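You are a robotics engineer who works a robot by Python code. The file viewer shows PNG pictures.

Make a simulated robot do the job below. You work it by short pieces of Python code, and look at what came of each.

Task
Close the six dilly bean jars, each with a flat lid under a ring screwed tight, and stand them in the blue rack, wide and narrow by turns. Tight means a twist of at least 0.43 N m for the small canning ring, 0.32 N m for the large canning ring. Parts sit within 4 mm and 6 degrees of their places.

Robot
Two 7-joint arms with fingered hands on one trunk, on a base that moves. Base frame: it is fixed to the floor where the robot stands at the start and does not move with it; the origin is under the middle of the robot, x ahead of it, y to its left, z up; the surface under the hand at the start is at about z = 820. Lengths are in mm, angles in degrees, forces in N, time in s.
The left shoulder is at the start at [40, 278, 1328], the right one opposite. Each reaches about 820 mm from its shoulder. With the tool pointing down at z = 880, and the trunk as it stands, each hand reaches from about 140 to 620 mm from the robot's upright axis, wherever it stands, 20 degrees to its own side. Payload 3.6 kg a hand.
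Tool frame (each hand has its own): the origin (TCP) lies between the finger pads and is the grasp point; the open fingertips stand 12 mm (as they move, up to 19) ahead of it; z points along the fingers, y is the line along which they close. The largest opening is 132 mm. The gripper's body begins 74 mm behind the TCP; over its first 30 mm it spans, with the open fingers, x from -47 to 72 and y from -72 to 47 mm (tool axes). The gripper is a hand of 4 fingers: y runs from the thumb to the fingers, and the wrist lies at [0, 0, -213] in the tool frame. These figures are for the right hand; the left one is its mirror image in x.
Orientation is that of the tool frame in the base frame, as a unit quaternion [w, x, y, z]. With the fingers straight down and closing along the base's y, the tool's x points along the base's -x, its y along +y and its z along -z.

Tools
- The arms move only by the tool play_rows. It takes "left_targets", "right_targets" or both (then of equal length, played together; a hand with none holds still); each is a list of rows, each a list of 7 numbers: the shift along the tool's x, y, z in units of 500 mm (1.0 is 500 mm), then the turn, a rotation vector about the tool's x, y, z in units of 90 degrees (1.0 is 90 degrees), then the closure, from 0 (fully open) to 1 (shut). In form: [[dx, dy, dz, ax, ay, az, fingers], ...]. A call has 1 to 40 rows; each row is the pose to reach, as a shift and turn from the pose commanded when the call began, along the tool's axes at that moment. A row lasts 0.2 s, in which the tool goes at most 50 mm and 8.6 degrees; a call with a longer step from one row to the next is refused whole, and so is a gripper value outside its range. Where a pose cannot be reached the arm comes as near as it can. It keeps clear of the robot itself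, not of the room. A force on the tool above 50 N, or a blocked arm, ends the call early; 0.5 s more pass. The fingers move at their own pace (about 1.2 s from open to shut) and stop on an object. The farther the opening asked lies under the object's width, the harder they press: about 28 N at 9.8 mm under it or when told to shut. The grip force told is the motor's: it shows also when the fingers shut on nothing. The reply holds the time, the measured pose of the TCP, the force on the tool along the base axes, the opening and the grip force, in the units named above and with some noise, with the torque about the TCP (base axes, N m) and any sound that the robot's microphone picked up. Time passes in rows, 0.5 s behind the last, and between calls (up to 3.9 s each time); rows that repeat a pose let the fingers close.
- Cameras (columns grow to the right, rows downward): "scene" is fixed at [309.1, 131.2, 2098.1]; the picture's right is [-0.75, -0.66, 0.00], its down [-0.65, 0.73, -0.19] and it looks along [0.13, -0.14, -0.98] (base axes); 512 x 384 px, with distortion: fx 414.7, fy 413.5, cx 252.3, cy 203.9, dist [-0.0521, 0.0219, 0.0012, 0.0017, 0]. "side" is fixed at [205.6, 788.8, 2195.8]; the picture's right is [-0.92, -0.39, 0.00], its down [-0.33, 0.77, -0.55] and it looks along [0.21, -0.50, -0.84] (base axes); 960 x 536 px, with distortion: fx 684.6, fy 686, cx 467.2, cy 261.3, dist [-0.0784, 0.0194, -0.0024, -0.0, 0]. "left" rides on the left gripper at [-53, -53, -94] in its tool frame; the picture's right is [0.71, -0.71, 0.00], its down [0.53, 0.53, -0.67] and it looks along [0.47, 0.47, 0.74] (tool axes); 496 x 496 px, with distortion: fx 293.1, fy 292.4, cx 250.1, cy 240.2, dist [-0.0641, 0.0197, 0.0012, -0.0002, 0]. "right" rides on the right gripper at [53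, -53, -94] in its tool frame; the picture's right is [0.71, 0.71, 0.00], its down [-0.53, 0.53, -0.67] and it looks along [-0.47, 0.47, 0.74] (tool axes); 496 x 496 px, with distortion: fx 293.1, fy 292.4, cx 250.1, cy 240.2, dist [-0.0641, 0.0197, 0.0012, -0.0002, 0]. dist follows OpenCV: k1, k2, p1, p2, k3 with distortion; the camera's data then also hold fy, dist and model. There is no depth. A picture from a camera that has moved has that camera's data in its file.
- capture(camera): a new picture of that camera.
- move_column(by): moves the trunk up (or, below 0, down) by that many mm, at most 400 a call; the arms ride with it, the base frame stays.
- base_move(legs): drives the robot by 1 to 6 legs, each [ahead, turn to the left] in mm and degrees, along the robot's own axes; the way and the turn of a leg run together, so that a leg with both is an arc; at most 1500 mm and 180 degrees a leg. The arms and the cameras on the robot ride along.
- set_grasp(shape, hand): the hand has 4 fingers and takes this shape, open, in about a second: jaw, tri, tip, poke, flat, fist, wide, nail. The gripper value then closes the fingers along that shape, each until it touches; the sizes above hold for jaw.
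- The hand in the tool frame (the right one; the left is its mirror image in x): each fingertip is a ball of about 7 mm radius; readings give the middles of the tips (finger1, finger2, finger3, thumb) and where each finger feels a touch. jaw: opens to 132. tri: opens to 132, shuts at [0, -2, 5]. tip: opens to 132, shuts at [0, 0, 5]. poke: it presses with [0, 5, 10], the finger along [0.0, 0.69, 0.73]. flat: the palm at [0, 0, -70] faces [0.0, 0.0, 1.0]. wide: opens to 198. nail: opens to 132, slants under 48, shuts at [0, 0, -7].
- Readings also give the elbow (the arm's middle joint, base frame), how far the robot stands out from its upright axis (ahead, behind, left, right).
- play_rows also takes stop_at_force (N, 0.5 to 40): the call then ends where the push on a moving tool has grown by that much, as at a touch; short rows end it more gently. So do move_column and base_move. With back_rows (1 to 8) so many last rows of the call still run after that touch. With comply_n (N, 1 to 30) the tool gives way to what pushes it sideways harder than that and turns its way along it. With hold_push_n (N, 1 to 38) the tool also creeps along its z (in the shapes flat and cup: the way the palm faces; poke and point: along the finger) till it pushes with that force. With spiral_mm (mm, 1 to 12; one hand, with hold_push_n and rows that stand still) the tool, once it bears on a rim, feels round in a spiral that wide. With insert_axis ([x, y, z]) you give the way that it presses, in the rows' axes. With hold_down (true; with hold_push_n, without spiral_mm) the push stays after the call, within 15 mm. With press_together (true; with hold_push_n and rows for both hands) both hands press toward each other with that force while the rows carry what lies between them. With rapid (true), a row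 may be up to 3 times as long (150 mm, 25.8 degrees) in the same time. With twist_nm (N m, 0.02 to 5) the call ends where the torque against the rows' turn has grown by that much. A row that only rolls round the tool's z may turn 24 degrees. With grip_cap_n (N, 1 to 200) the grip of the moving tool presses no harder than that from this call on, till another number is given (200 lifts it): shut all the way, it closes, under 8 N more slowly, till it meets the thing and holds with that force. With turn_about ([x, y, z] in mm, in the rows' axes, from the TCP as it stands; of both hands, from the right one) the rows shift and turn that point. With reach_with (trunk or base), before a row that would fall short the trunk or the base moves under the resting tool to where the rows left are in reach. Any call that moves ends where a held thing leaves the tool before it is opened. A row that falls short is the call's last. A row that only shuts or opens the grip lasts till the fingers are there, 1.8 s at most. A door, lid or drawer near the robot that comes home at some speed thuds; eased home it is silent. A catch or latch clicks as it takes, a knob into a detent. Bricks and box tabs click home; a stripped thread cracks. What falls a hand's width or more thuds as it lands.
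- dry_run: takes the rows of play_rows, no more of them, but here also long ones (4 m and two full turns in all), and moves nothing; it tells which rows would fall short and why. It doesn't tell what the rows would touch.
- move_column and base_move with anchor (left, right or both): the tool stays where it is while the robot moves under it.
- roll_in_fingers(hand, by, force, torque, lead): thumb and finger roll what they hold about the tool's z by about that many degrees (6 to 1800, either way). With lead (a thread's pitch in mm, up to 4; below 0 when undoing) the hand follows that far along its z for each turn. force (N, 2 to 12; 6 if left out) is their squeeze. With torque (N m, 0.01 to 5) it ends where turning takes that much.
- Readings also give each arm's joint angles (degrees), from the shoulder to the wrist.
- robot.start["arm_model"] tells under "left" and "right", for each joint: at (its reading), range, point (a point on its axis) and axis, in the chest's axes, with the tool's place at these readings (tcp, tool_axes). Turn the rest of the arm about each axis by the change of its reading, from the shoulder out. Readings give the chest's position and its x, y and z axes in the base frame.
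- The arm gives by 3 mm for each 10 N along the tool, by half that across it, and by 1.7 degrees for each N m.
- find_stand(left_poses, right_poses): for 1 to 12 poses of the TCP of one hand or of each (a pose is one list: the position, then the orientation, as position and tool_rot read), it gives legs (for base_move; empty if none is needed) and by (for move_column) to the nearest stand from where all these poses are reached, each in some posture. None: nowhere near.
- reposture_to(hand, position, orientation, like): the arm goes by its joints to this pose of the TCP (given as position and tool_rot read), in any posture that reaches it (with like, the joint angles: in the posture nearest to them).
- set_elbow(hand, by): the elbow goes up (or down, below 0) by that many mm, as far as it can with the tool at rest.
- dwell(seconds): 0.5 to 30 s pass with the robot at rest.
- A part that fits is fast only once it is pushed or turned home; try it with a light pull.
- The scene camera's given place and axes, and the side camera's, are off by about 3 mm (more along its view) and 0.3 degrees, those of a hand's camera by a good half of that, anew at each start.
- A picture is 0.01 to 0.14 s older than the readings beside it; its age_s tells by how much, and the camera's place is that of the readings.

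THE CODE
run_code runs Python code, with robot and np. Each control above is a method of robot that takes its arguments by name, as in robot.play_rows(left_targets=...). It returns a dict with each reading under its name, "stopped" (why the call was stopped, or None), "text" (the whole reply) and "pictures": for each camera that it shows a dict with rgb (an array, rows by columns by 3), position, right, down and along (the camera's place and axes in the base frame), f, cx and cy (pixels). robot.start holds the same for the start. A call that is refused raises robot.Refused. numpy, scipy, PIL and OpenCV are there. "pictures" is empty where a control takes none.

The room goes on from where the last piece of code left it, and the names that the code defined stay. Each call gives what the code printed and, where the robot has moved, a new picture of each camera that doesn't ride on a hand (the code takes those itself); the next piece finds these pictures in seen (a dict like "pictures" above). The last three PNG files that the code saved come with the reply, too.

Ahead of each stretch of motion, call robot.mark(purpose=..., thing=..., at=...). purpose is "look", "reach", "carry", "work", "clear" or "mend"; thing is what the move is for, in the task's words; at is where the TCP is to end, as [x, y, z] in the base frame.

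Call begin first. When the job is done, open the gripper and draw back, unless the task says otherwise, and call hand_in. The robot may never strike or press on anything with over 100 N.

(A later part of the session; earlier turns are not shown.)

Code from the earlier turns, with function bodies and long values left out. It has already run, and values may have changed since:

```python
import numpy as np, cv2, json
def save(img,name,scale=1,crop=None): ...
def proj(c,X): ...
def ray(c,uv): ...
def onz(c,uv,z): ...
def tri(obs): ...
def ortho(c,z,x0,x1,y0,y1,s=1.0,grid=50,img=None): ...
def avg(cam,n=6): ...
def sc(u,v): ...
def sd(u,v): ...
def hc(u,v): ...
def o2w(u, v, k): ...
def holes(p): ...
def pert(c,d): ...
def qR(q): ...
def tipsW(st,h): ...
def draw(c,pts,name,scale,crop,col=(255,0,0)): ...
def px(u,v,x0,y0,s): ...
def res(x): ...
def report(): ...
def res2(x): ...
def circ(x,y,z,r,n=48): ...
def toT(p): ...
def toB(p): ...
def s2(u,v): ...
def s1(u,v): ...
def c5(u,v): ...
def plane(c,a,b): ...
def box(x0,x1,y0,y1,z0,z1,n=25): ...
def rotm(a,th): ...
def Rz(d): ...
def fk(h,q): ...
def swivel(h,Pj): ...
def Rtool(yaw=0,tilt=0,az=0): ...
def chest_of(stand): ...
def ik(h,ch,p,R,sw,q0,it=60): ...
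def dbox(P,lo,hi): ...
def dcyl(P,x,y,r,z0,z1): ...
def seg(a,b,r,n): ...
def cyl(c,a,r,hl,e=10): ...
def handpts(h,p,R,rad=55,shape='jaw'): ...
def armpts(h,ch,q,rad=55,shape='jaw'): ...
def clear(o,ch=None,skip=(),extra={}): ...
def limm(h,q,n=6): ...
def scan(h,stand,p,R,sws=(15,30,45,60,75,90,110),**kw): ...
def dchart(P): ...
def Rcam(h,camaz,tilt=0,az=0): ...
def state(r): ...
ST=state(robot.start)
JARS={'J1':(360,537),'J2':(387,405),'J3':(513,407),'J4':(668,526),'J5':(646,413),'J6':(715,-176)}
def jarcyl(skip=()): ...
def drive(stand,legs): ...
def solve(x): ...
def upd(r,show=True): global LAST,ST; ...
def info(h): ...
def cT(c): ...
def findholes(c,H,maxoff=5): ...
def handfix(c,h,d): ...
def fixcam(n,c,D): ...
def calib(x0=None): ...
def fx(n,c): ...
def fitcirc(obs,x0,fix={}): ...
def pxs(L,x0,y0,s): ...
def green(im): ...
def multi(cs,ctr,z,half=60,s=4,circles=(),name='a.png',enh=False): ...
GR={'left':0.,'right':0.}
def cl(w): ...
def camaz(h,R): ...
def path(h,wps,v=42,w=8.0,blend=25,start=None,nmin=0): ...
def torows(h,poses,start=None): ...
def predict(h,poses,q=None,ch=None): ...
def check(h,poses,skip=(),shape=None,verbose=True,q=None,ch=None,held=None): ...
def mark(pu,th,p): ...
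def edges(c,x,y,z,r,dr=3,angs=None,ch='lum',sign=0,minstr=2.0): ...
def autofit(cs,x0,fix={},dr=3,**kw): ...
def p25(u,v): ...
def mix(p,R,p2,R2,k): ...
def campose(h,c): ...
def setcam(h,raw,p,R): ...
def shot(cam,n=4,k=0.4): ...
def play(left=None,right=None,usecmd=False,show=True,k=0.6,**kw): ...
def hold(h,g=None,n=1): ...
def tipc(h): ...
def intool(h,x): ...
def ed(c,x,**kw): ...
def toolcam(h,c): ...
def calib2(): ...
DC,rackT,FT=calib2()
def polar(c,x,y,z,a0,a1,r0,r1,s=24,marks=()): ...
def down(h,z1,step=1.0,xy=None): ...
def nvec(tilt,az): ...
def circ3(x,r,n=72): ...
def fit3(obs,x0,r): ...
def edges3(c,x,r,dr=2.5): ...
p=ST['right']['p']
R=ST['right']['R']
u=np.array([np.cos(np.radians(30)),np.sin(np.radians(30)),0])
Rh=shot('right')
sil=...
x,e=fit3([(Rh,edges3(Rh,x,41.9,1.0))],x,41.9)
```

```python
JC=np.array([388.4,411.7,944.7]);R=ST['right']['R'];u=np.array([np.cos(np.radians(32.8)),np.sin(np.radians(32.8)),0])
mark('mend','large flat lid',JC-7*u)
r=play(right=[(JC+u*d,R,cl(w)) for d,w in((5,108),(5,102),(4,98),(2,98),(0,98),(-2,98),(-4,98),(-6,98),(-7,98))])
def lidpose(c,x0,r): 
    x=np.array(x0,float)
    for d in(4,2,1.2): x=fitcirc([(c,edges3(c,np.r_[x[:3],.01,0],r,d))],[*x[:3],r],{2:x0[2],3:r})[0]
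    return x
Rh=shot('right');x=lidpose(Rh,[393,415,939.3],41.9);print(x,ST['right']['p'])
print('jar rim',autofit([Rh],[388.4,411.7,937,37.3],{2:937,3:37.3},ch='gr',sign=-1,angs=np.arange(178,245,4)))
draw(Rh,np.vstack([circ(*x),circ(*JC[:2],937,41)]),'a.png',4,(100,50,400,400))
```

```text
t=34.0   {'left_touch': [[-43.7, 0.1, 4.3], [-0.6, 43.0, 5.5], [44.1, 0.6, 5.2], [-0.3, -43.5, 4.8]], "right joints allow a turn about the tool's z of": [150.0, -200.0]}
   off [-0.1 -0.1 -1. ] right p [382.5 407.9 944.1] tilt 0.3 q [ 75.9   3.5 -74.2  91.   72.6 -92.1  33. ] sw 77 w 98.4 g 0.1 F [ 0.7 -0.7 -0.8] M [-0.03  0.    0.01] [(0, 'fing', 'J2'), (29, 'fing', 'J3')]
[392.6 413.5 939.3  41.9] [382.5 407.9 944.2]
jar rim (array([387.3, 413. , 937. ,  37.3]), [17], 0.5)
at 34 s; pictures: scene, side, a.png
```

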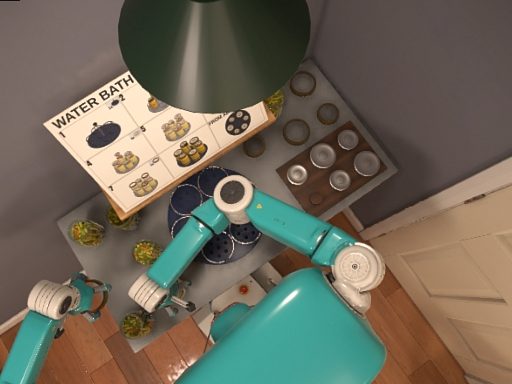

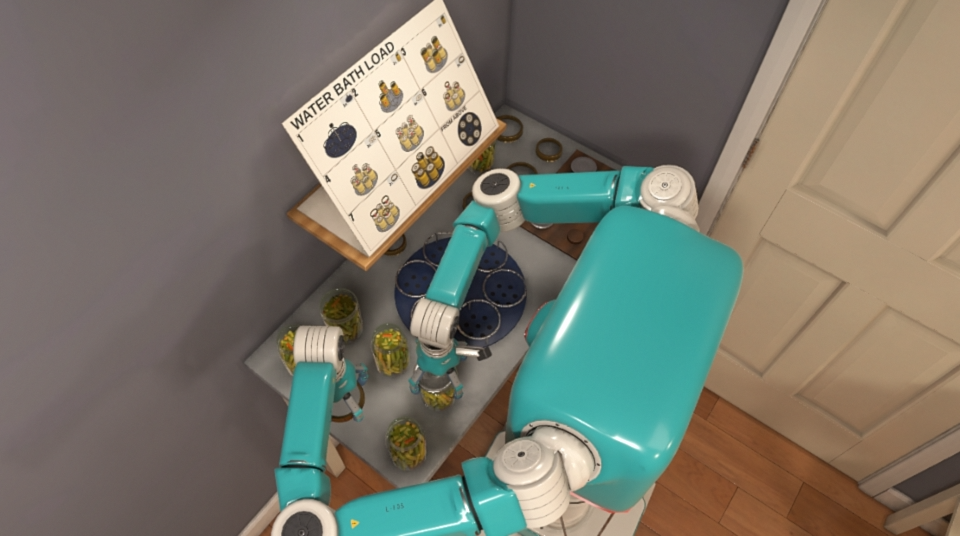

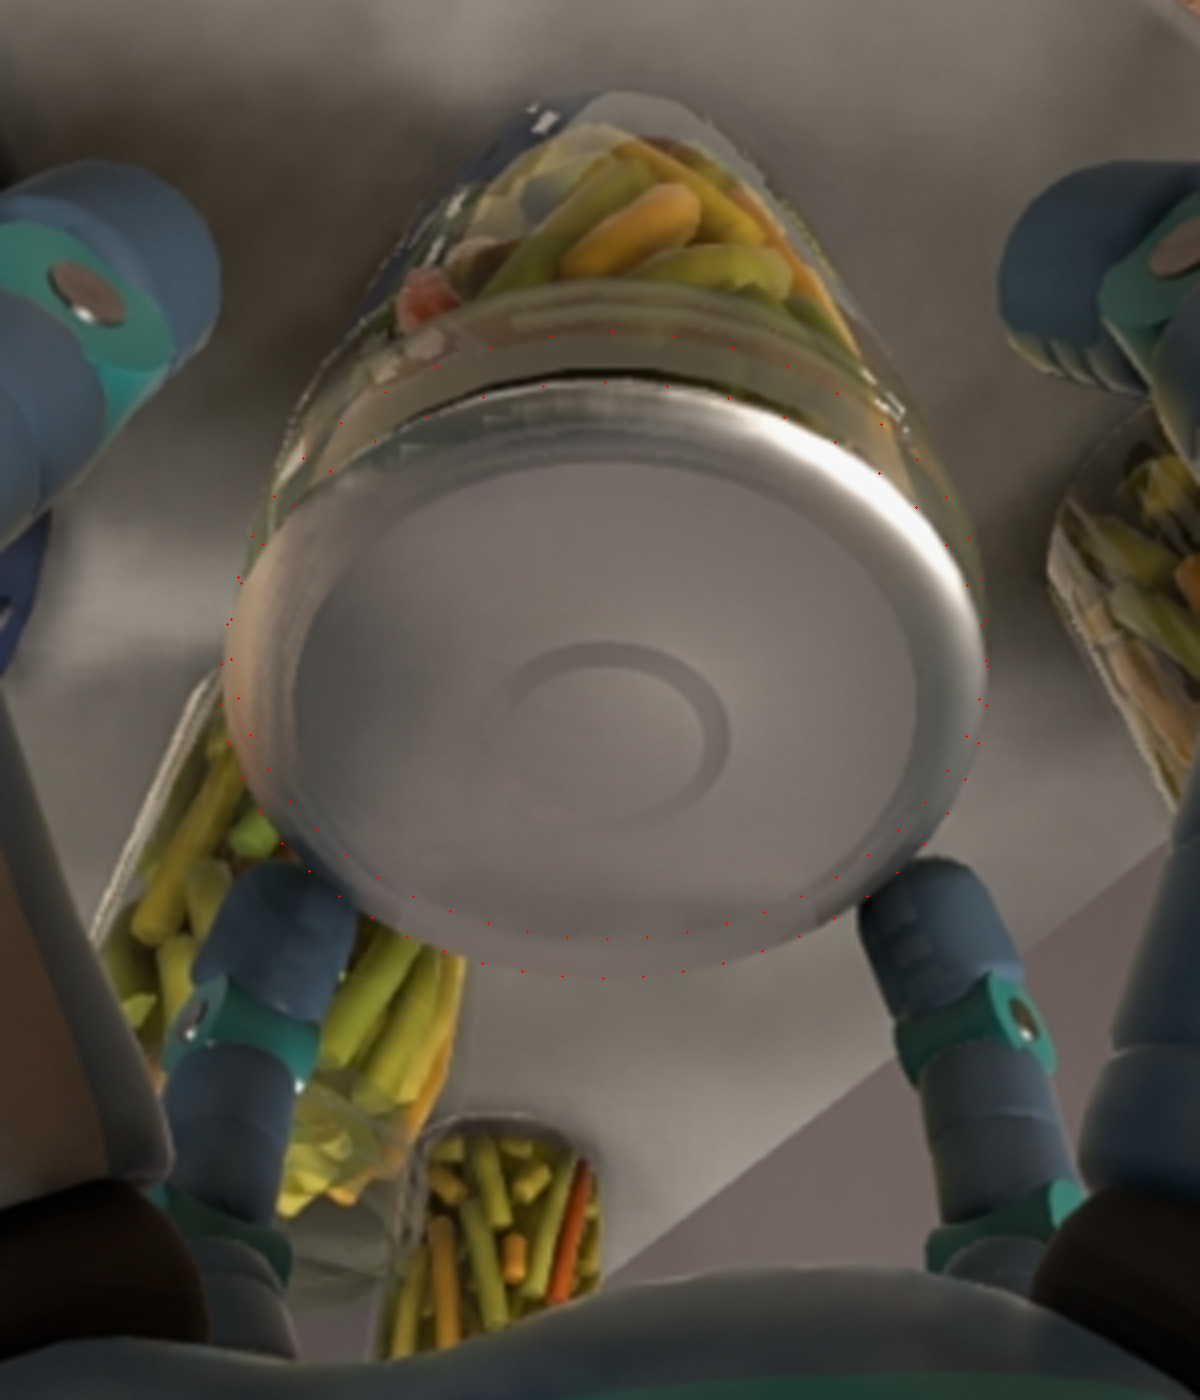

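```python
p=ST['right']['p'];R=ST['right']['R'];d=np.array([-4.3,-1.8,0])
r=play(right=[(p+d*k,R,GR['right']) for k in(.33,.66,1)])
Rh=shot('right');x=lidpose(Rh,[388.5,412,939.3],41.9);print(x,ST['right']['p'])
save(polar(Rh,*x[:2],937,100,320,32,50),'b.png',1.5)
draw(Rh,np.zeros((0,3)),'a.png',4,(100,50,400,400))
```

```text
t=35.1   {'left_touch': [[-44.2, 0.6, 5.3], [0.1, 42.6, 4.6], [44.2, -0.4, 4.9], [0.0, -43.9, 4.8]], "right joints allow a turn about the tool's z of": [150.0, -200.0]}
   off [0.1 0.4 0.3] right p [378.3 406.4 944.4] tilt 0.2 q [ 75.8   3.4 -74.3  91.8  72.4 -92.3  33.8] sw 77 w 98.4 g 0.0 F [-0.1  0.1 -0.6] M [-0.    0.01  0.  ] [(-4, 'fing', 'J2'), (34, 'fing', 'J3')]
[388.  411.7 939.3  41.9] [378.2 406.4 943.7]
at 35 s; pictures: scene, side, b.png, a.png
```

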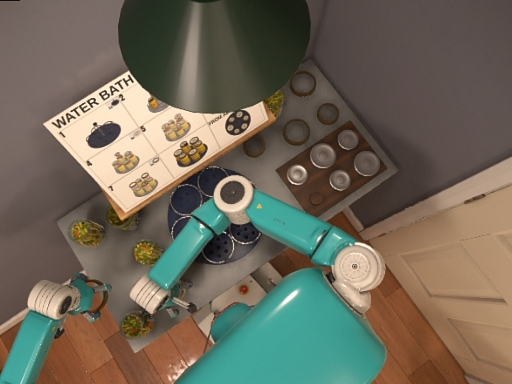

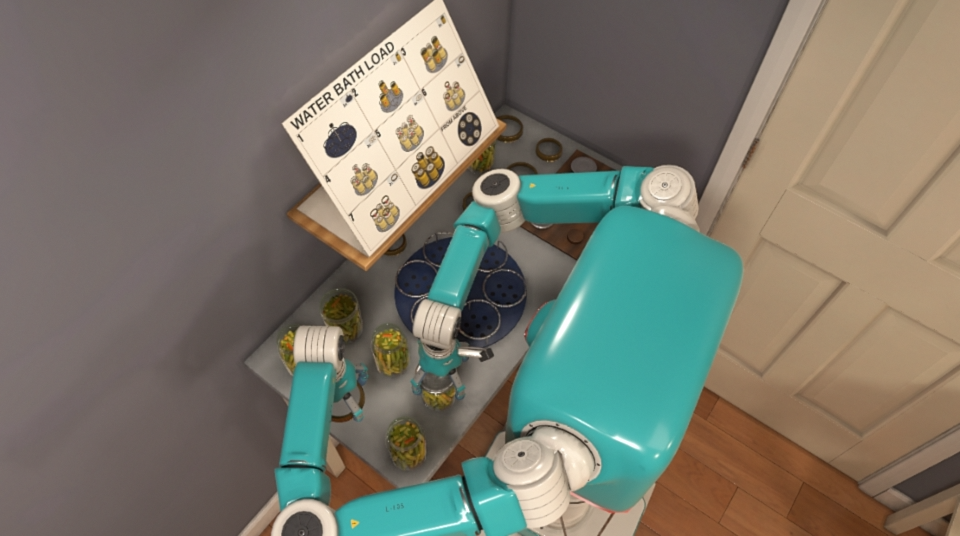

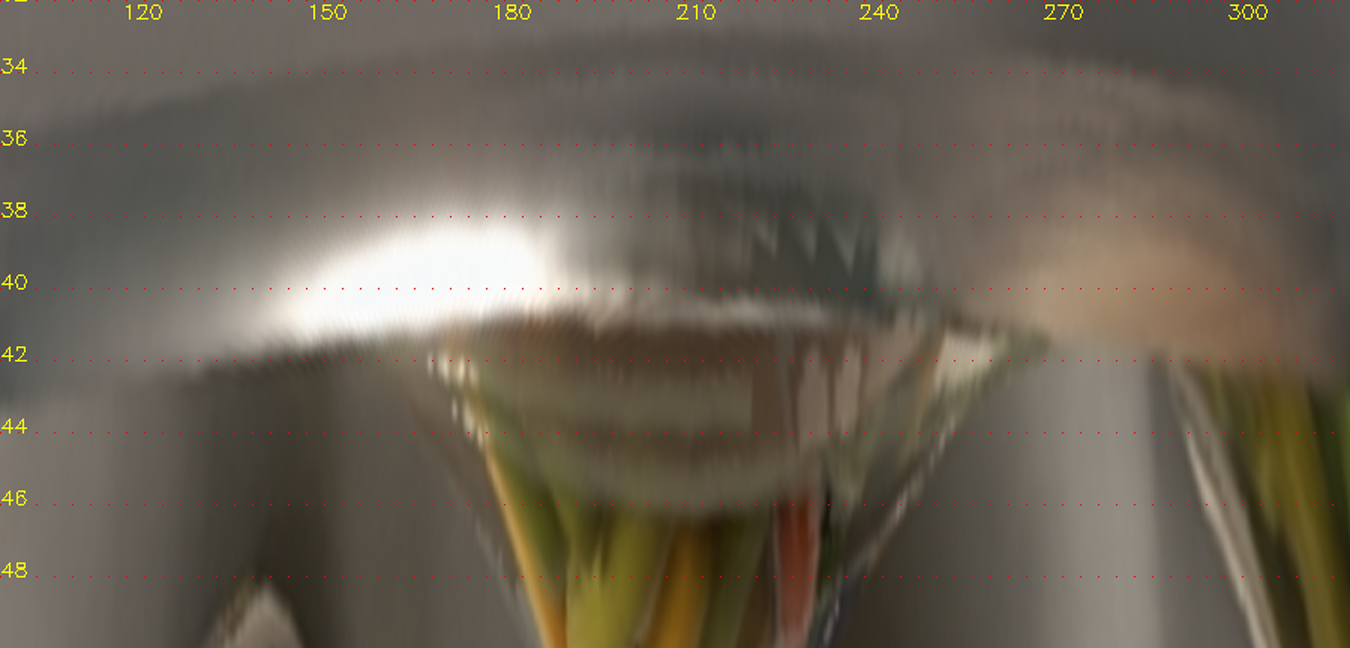

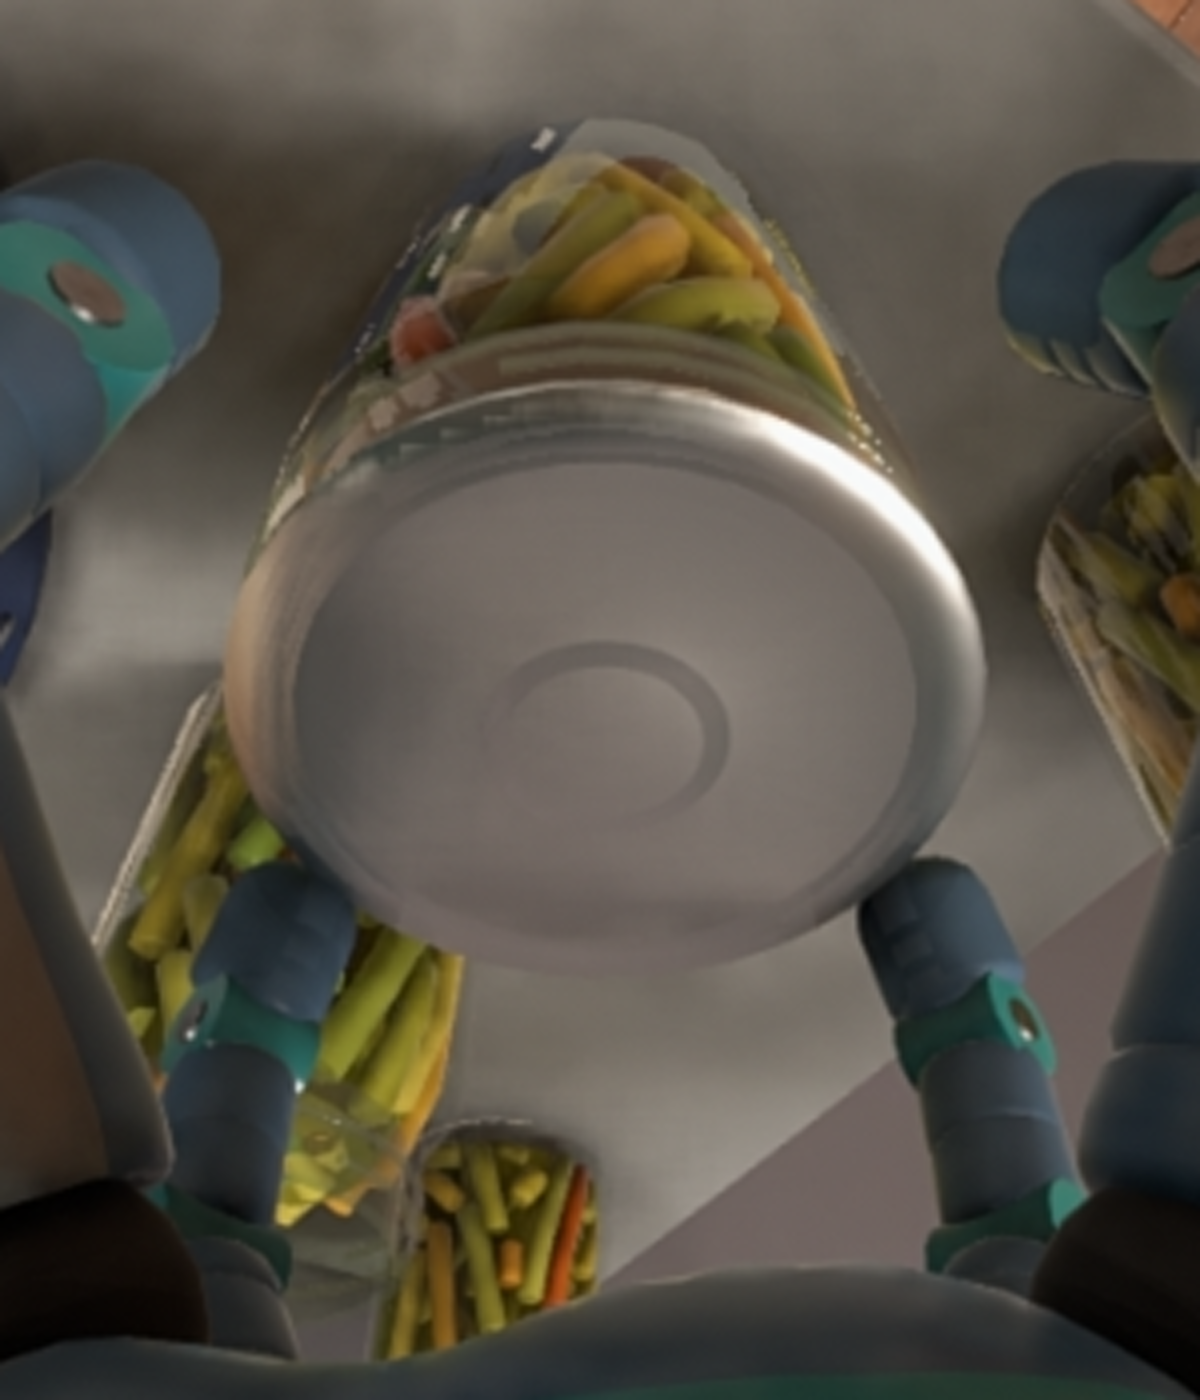

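```python
JARS['J2']=(388.1,411.7);p=ST['right']['p']
LID={k:tuple(FT[k][:2]) for k in('S1','S2')}
mark('carry','large canning ring',[*JARS['J2'],985])
pr=path('right',[(p+[7,4,3],None,cl(104)),(p+[8,4,55],None,None),([398,200,1005],Rcam('right',-155),cl(95)),([425,60,995],Rcam('right',-165),None),([460,-70,950],Rcam('right',-178),None),([*LID['S1'],915],Rcam('right',180),cl(84))],v=44,blend=12)
pr=[(p+[4,2.3,0],ST['right']['R'],GR['right'])]+pr
pl=hold('left',n=7)+path('left',[([395,425,1005],Rcam('left',136),None),([*JARS['J2'],985],Rcam('left',138),None)],v=32)
a=check('right',pr);b=check('left',pl)
def gap(pa,pb,A,B):
    n=max(len(A),len(B));out=[]
    for i in range(n):
        X=np.vstack(list(armpts('left',ST['ch'],A[min(i,len(A)-1)][0],60).values()));Y=np.vstack(list(armpts('right',ST['ch'],B[min(i,len(B)-1)][0],60).values()))
        out.append((np.linalg.norm(X[:,None,:3]-Y[None,:,:3],axis=2)-X[:,None,3]-Y[None,:,3]).min())
    return round(min(out))
print('gap between arms',gap(pl,pr,b,a))
```

```text
right 16 rows; end q [ 34.1  91.2 -57.6 122.3  79.  -66.5   5.9] sw 107 lim 5 err 0.000 [(0, ('fing', 'J2'), 0), (23, ('fing', 'J3'), 1), (30, ('fing', 'knob'), 7), (36, ('fing', 'J1'), 1), (43, ('fing', 'post'), 7)]
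left 15 rows; end q [  45.9   19.6  -44.5  122.7 -120.3  125.   171.1] sw 46 lim -10 err 0.000 [(12, ('fing', 'J2'), 14), (40, ('elbow', 'J1'), 14), (49, ('fing', 'J1'), 9), (58, ('upper', 'J1'), 14), (60, ('fore0', 'J1'), 14)]
gap between arms 73
at 35 s; pictures: none, as the robot has not moved
```

```python
for az in(125,115,105):
    pl=hold('left',n=7)+path('left',[([395,425,1005],Rcam('left',az),None),([*JARS['J2'],985],Rcam('left',az),None)],v=32);b=check('left',pl)
    if b[-1][0][6]<166: break
print(az,gap(pl,pr,b,a))
if b[-1][0][6]<166:
    r=play(left=pl,right=pr)
    Li=shot('left');Ri=shot('right')
    x=lidpose(Li,[388,411.7,939.3],41.9);print(x)
    draw(Li,circ(*x),'a.png',4,(100,50,400,350));save(Ri['rgb'],'b.png',2)
```

```text
left 15 rows; end q [  67.2   35.2  -66.3  123.6 -103.4   98.   169.7] sw 77 lim 2 err 0.000 [(13, ('fing', 'J2'), 14), (49, ('fing', 'J1'), 10), (65, ('fing', 'J3'), 11), (95, ('body', 'J2'), 14), (104, ('wrist', 'head'), 14)]
left 15 rows; end q [  67.6   35.4  -66.7  123.6 -103.2   97.5  159.8] sw 78 lim 12 err 0.000 [(13, ('fing', 'J2'), 14), (48, ('fing', 'J1'), 10), (65, ('fing', 'J3'), 11), (95, ('body', 'J2'), 14), (104, ('wrist', 'head'), 14)]
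115 73
t=39.0   {'left_touch': [[-43.4, -0.6, 4.7], [0.4, 42.4, 5.0], [44.0, -0.3, 5.3], [0.1, -43.7, 5.2]], "left joints allow a turn about the tool's z of": [330.0, -10.0], "right joints allow a turn about the tool's z of": [160.0, -180.0]}
   off [-0.6  0.4 -1.9] left p [387.8 411.9 983.9] tilt 0.2 q [  67.2   35.6  -66.3  124.1 -103.4   97.7  159.9] sw 78 w 80.1 g 28.0 F [-0.8 -0.   0.6] M [-0.    0.01  0.  ] [(13, 'fing', 'J2'), (39, 'fing', 'J3')]
   off [ 1.7 -1.9 -1.7] right p [ 468.9 -104.3  914. ] tilt 0.2 q [ 39.3  92.3 -64.  122.2  79.4 -64.1   5.9] sw 110 w 83.4 g 0.1 F [-0.6  0.   0.3] M [ 0.   -0.01  0.  ] [(44, 'elbow', 'wallR'), (51, 'upper', 'wallR')]
[388.9 409.8 939.3  41.9]
at 39 s; pictures: scene, side, a.png, b.png
```

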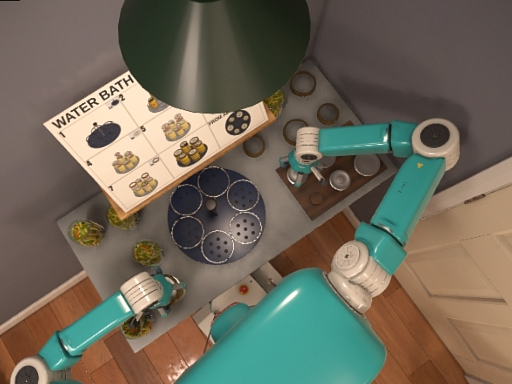

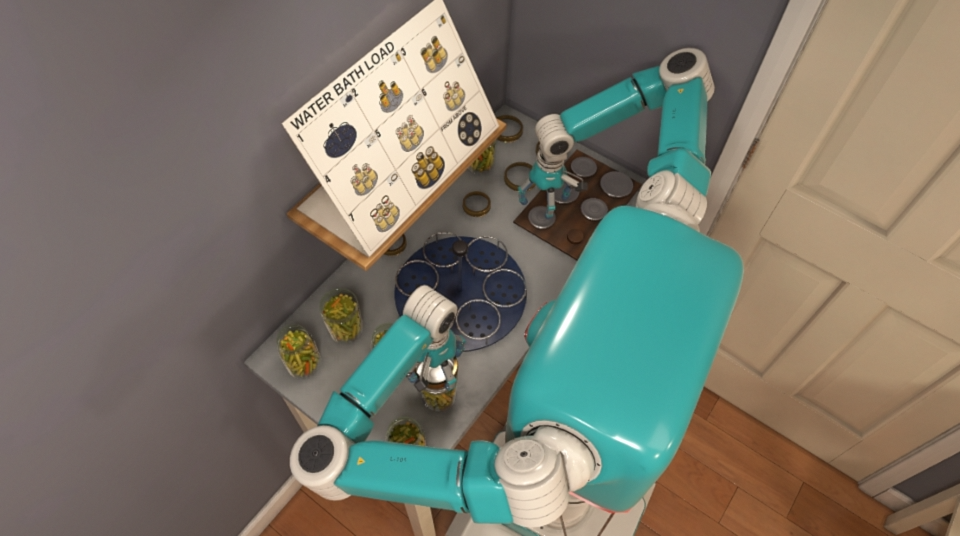

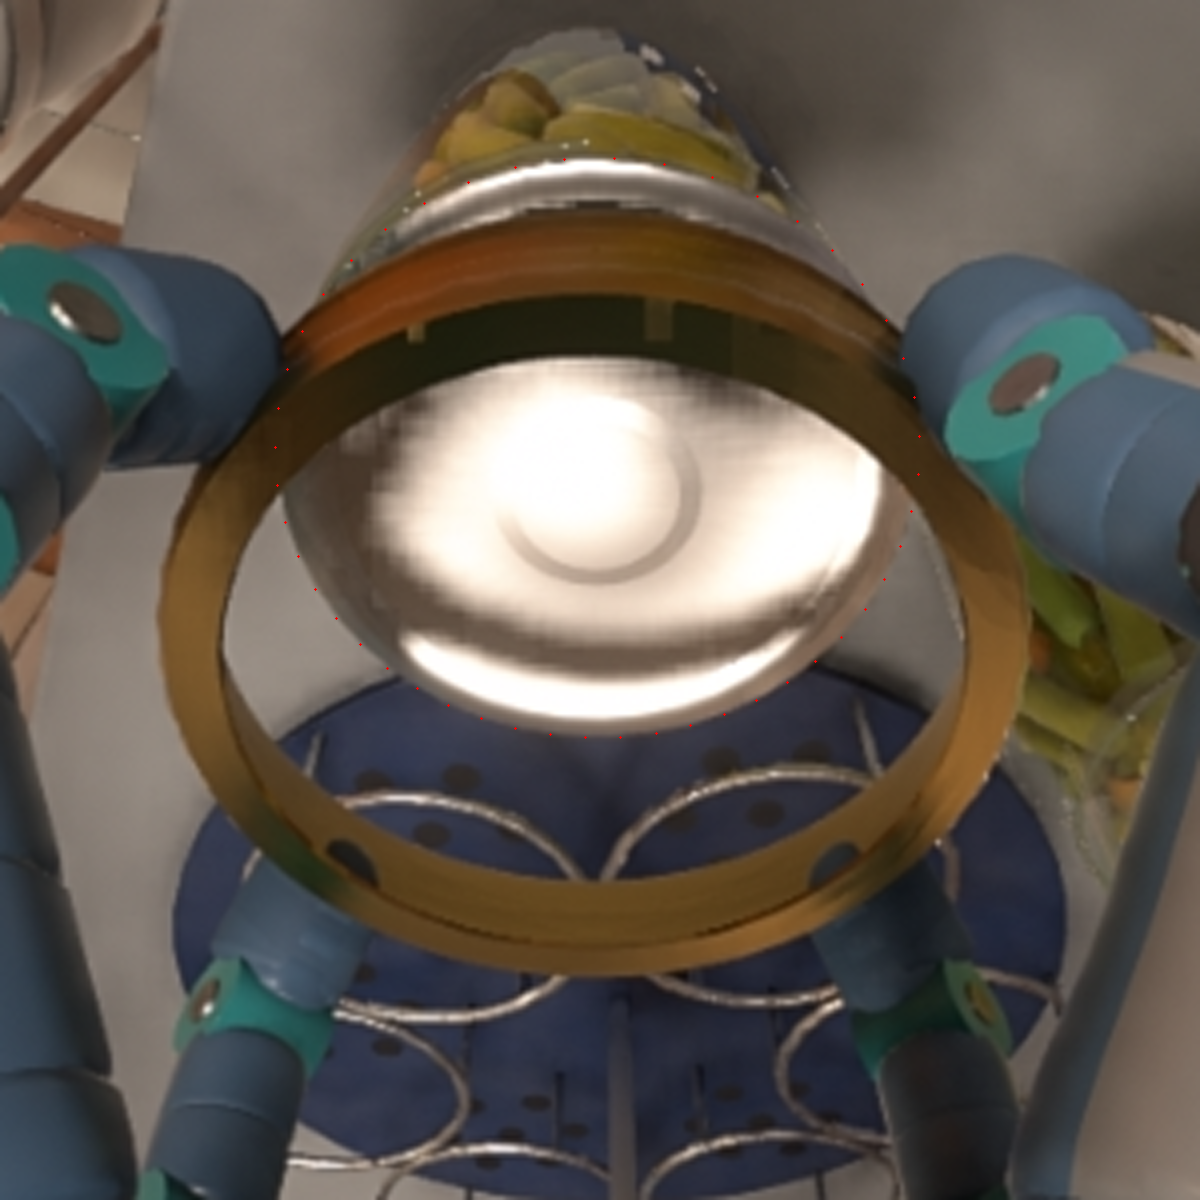

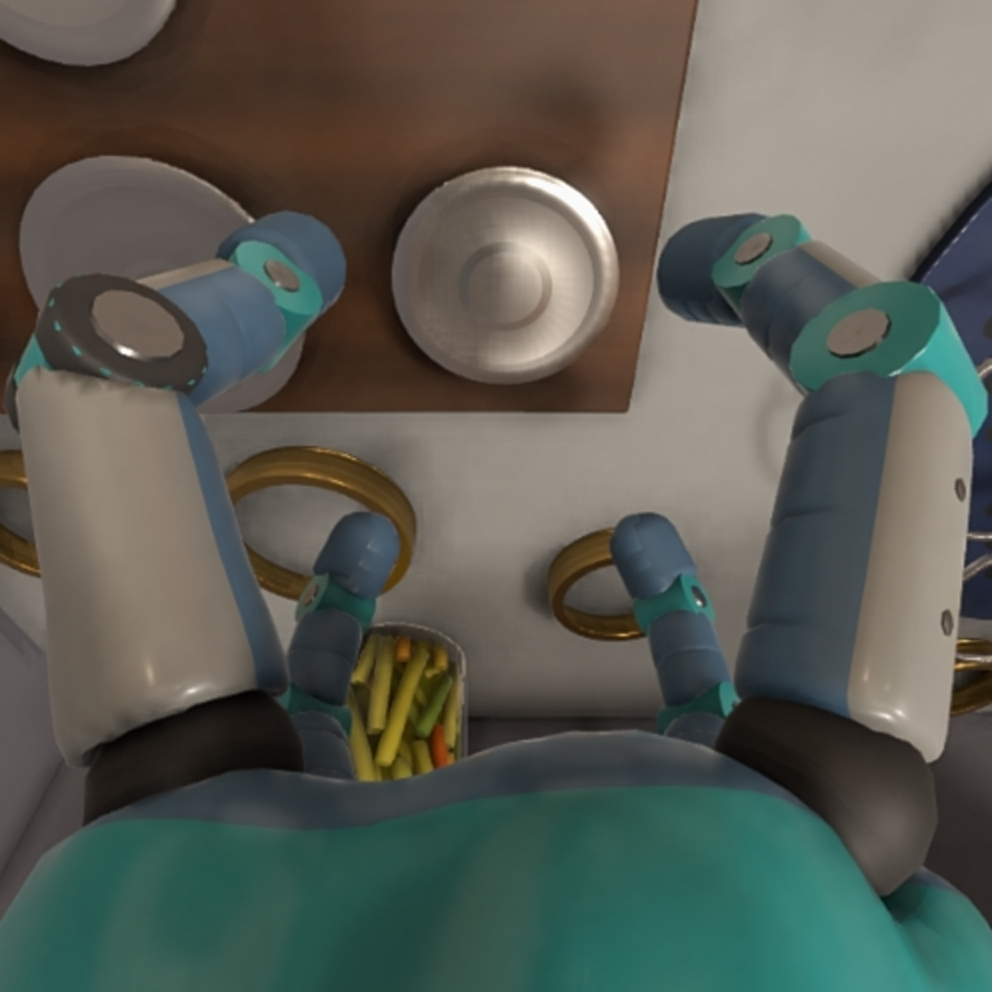

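```python
def seen_edges(c,x,r,angs,dr=1.5):
    E=edges3(c,np.r_[x[:3],.01,0],r,dr);W=onz(c,E,x[2]);a=(np.degrees(np.arctan2(W[:,1]-x[1],W[:,0]-x[0]))-camaz('left' if c['ST']['left']['p'] is not None and np.linalg.norm(c['position']-c['ST']['left']['p'])<125 else 'right',c['ST']['left' if np.linalg.norm(c['position']-c['ST']['left']['p'])<125 else 'right']['R'])+180)%360-180
    m=np.zeros(len(a),bool)
    for lo,hi in angs: m|=(np.abs(a)>=lo)&(np.abs(a)<=hi)
    return E[m]
E=seen_edges(Li,x,41.9,[(0,30),(100,180)]);print(fitcirc([(Li,E)],x,{3:41.9}),ST['left']['p'])
R_=Rcam('left',115)
mark('carry','large canning ring',[388.7,410.3,961])
r=play(left=path('left',[([388.7,410.3,961],R_,None)],v=14))
Li=shot('left');x=lidpose(Li,[388.7,410.3,939.3],41.9)
E=seen_edges(Li,x,41.9,[(115,180)]);print(x,fitcirc([(Li,E)],x,{2:939.3,3:41.9}),ST['left']['p'])
draw(Li,circ(*ST['left']['p'][:2],939.3,41.9),'a.png',5,(115,70,385,320))
```

```text
(array([389. , 409.7, 939.1,  41.9]), array([ 1.3,  0.2, -0.2,  0. ,  0.2, -0.1, -0.1,  0.1, -0.1,  0.1, -0. , -0.5, -0.5, -0.2, -0.4, -0.5,  0.6,  0.1,  0.3,  0.4,  0.4,  0.2,  0.2, -0.3, -0.2,
        0.6,  0.1, -0.1,  0.3,  0.2,  0.2,  0.5, -0.2, -0.7, -0.7, -0.5, -0.6,  0. ])) [387.6 412.7 983.4]
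t=40.1   {'left_touch': [[-43.9, 0.5, 5.0], [-0.3, 43.3, 4.4], [43.3, -0.2, 4.8], [-0.4, -43.6, 5.2]], "left joints allow a turn about the tool's z of": [330.0, -20.0]}
   off [-1.3 -0.1  1.4] left p [387.9 410.3 961.8] tilt 0.1 q [  65.4   34.6  -68.5  122.7 -106.7   96.2  159.1] sw 77 w 80.1 g 27.6 F [0.8 0.7 0. ] M [ 0.01 -0.01 -0.02] [(-6, 'fing', 'J2'), (33, 'fing', 'J3')]
[388.8 409.5 939.3  41.9] (array([388.7, 410.3, 939.3,  41.9]), array([-0.2, -0.1, -0.2, -0.2, -0.5, -0.3, -0.1,  0.1,  0.1,  0.6,  0.2,  0.3, -0.1,  0.2,  0.1,  0.7,  0.3, -0. , -0.7, -1.2,  0.1, -0.6,  0. ,  0. ])) [388.3 410.3 962.1]
at 40 s; pictures: scene, side, a.png
```

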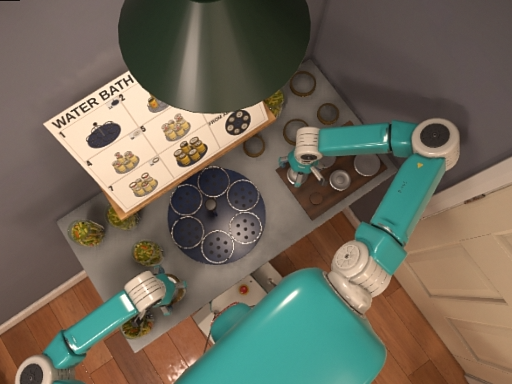

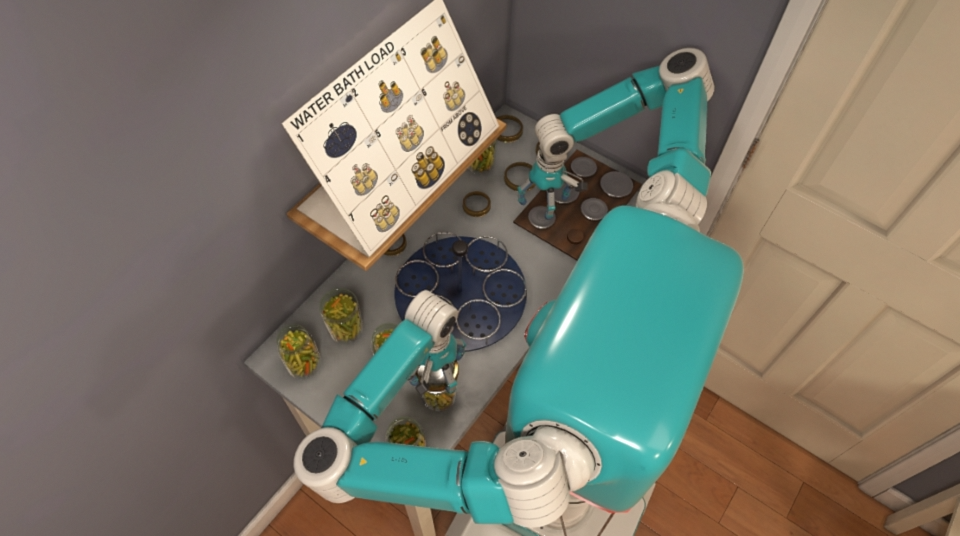

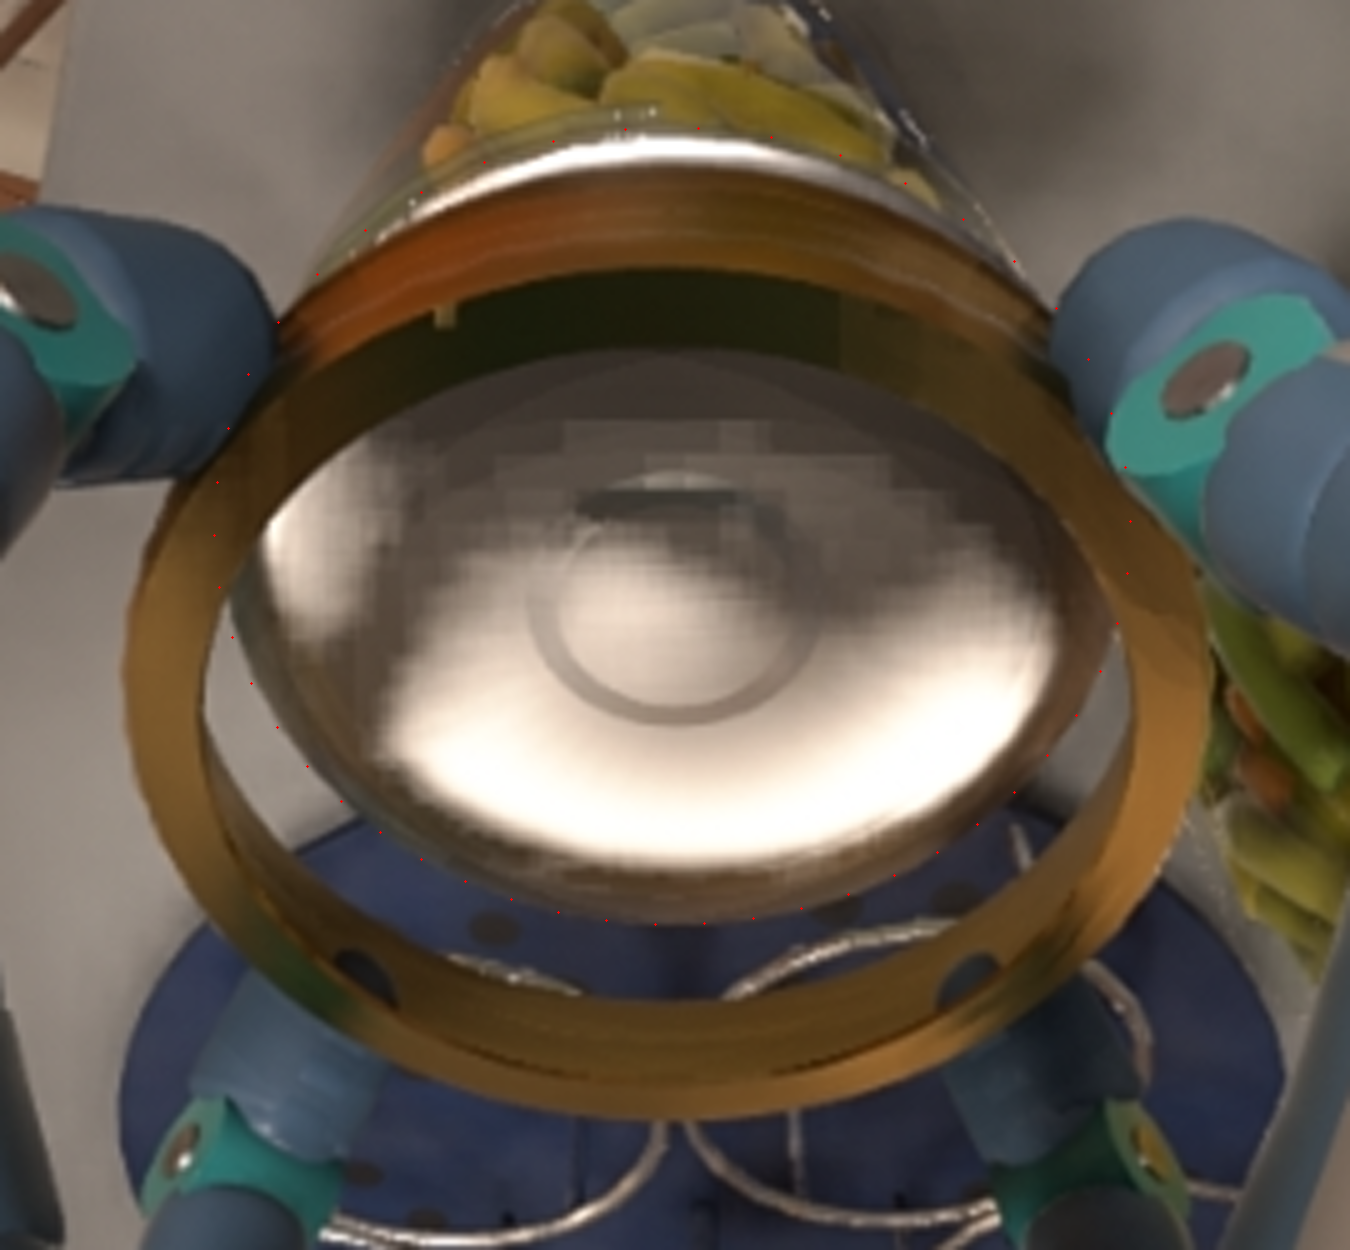

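```python
mark('carry','large canning ring',[388.7,410.1,943])
r=play(left=down('left',937,1.5,xy=(388.7,410.1)),stop_at_force=5)
Li=shot('left');print(ST['left']['p'],ST['left']['tips'])
save(Li['rgb'],'a.png',5,(115,70,385,320))
```

```text
t=42.3 STOP: stopped in row 8 (left hand): the force on the tool changed by as much as was asked; the commanded pose now lies on the row's line, as far along as the tool got {'left_touch': [[-44.2, -0.6, 4.5], [0.4, 42.6, 4.3], [44.5, -0.5, 5.2], [-0.4, -44.0, 4.6]], "left joints allow a turn about the tool's z of": [330.0, -20.0], 'stopped in row 8 (left hand)': "the force on the tool changed by as much as was asked; the commanded pose now lies on the row's line, as far along as the tool got"}
   off [-0.4 -0.3 17. ] left p [388.3 409.8 955.1] tilt 0.3 q [  64.8   34.1  -69.5  121.7 -107.5   95.9  158.6] sw 77 w 80.0 g 28.4 F [0.5 0.5 2.7] M [ 0.14 -0.04  0.01] [(-6, 'fing', 'J2'), (34, 'fing', 'J3')]
[388.2 409.9 954.5] [[-47.5   0.1   5.1]
 [ -0.6  47.4   4.5]
 [ 47.1   0.5   5.6]
 [ -0.1 -46.7   5. ]]
at 42 s; pictures: scene, side, a.png
```

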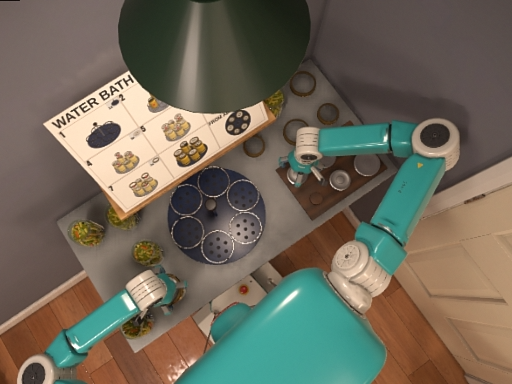

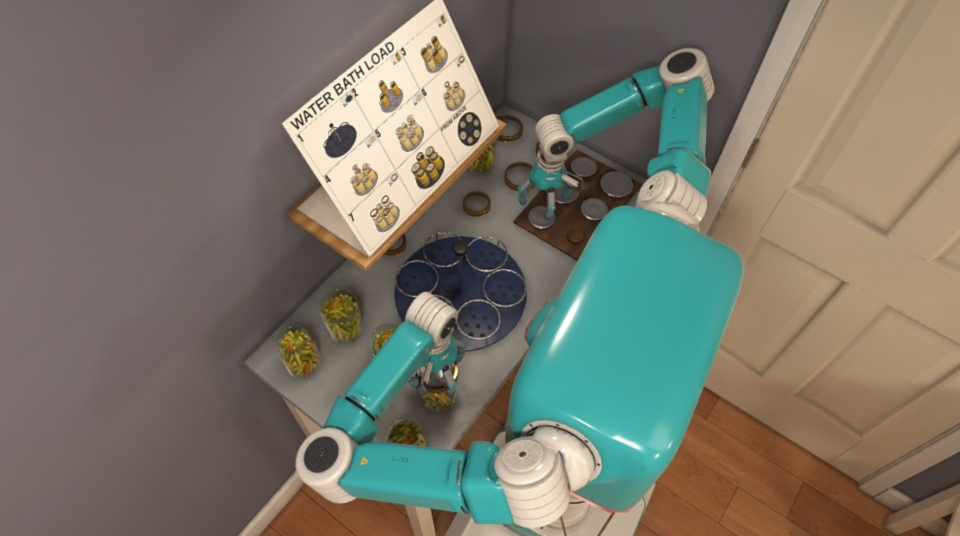

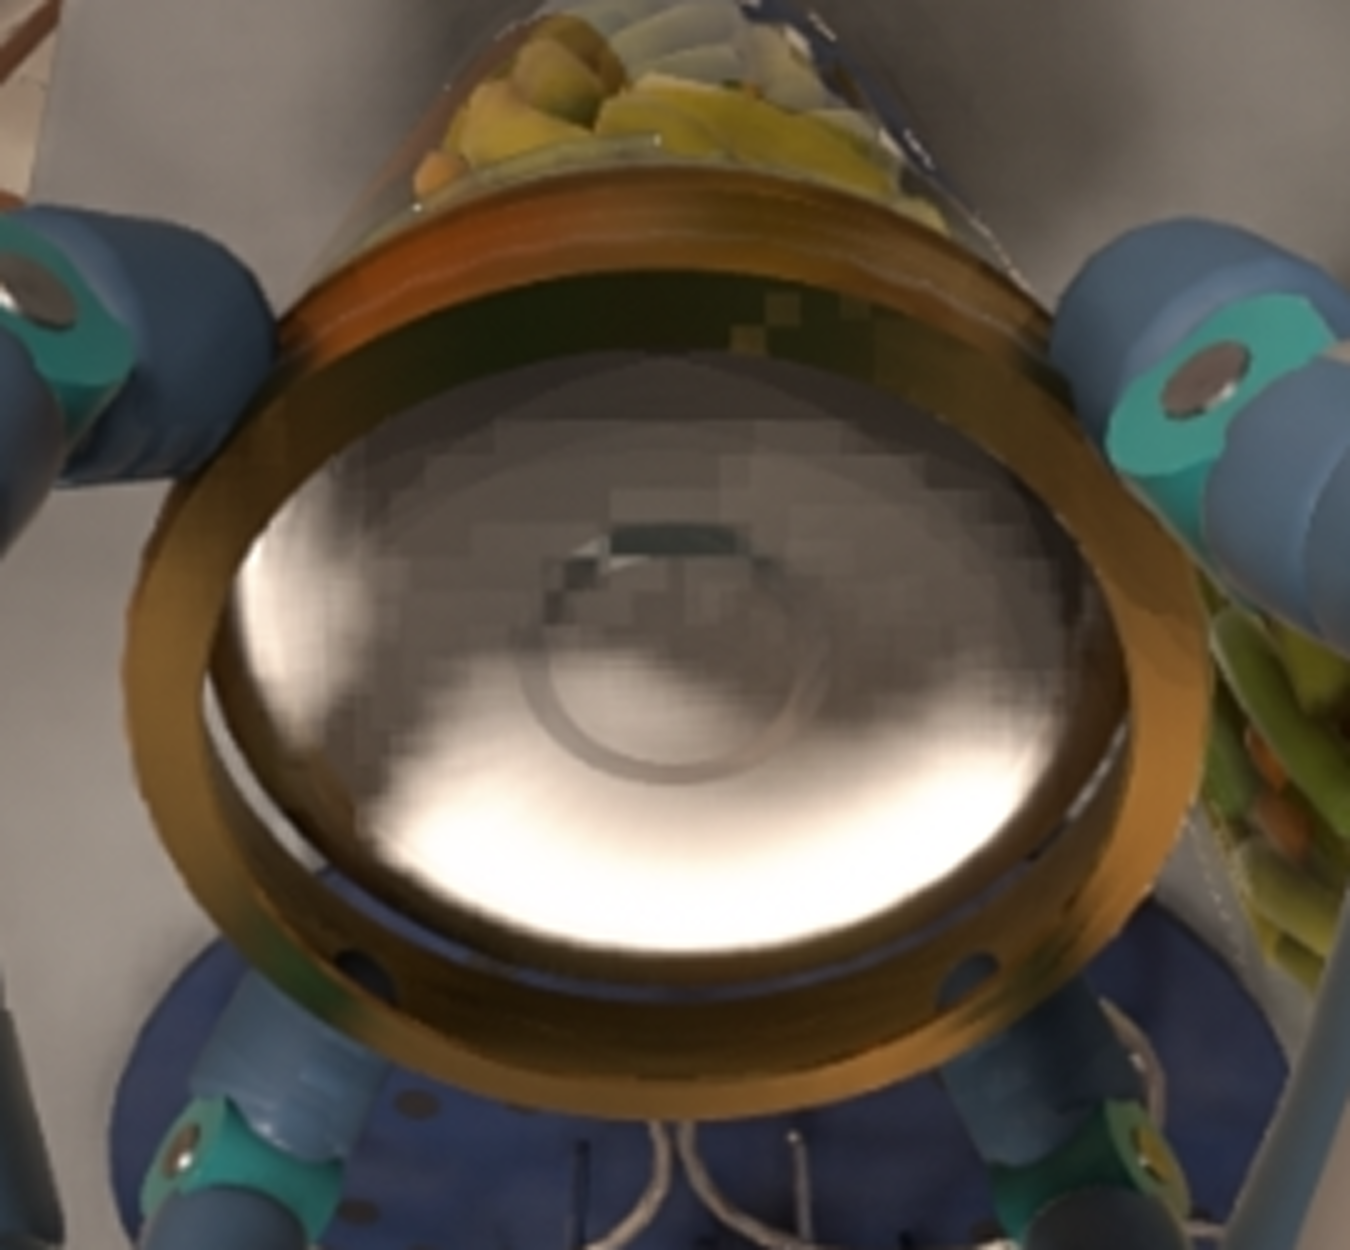

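```python
p=ST['left']['p']
print('ring top inner',autofit([Li],[*p[:2],p[2]+3.4,35.6],{3:35.6},ch='rb',sign=1,angs=np.arange(115-90,115+90,5)),p)
save(np.vstack([polar(Li,*p[:2],940,-155,25,34,50),polar(Li,*p[:2],939.5,-155,25,6,18)]),'a.png',1.5)
```

```text
ring top inner (array([387.5, 410. , 958.7,  35.6]), [35], 0.25) [388.2 409.9 954.5]
at 42 s; pictures: a.png
```

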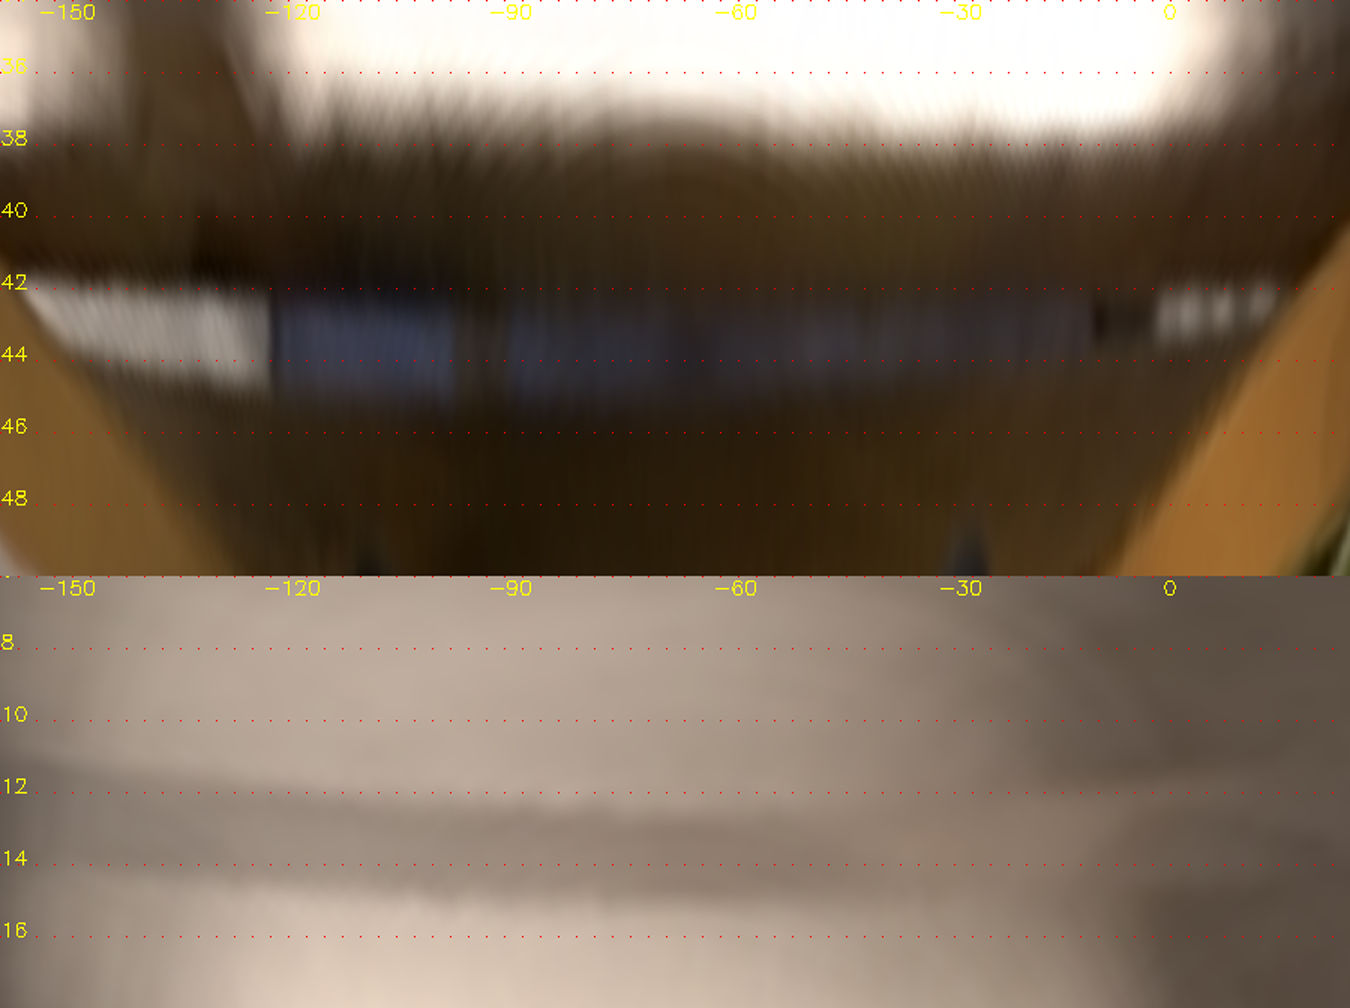

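```python
p=ST['left']['p'];R=ST['left']['R'];d=1.1*np.array([np.cos(np.radians(65)),np.sin(np.radians(65)),0])
rows=[(p+[0,0,1.5],R,1.),(p+d+[0,0,1.5],R,1.)]+[(p+d-[0,0,k],R,1.) for k in np.arange(0,17,1.3)]
r=play(left=rows,stop_at_force=5)
Li=shot('left');print(ST['left']['p'],ST['left']['tips'])
save(Li['rgb'],'a.png',5,(115,70,385,320))
```

```text
t=44.2 STOP: stopped in row 7 (left hand): the force on the tool changed by as much as was asked; the commanded pose now lies on the row's line, as far along as the tool got {'left_touch': [[-43.6, -0.2, 4.9], [0.1, 43.0, 5.5], [43.9, 0.1, 4.7], [0.1, -44.3, 5.1]], "left joints allow a turn about the tool's z of": [330.0, -20.0], 'stopped in row 7 (left hand)': "the force on the tool changed by as much as was asked; the commanded pose now lies on the row's line, as far along as the tool got"}
   off [-0.1  1.  15.1] left p [388.5 411.8 952.7] tilt 0.4 q [  64.7   34.3  -69.4  121.6 -107.5   95.9  158.3] sw 77 w 80.1 g 28.1 F [0.4 0.2 3. ] M [ 0.12  0.05 -0.01] [(-4, 'fing', 'J2'), (32, 'fing', 'J3')]
[388.9 411.3 952.2] [[-47.5   0.1   5.1]
 [ -0.6  47.4   4.5]
 [ 47.1   0.5   5.6]
 [ -0.1 -46.7   5. ]]
at 44 s; pictures: scene, side, a.png
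```

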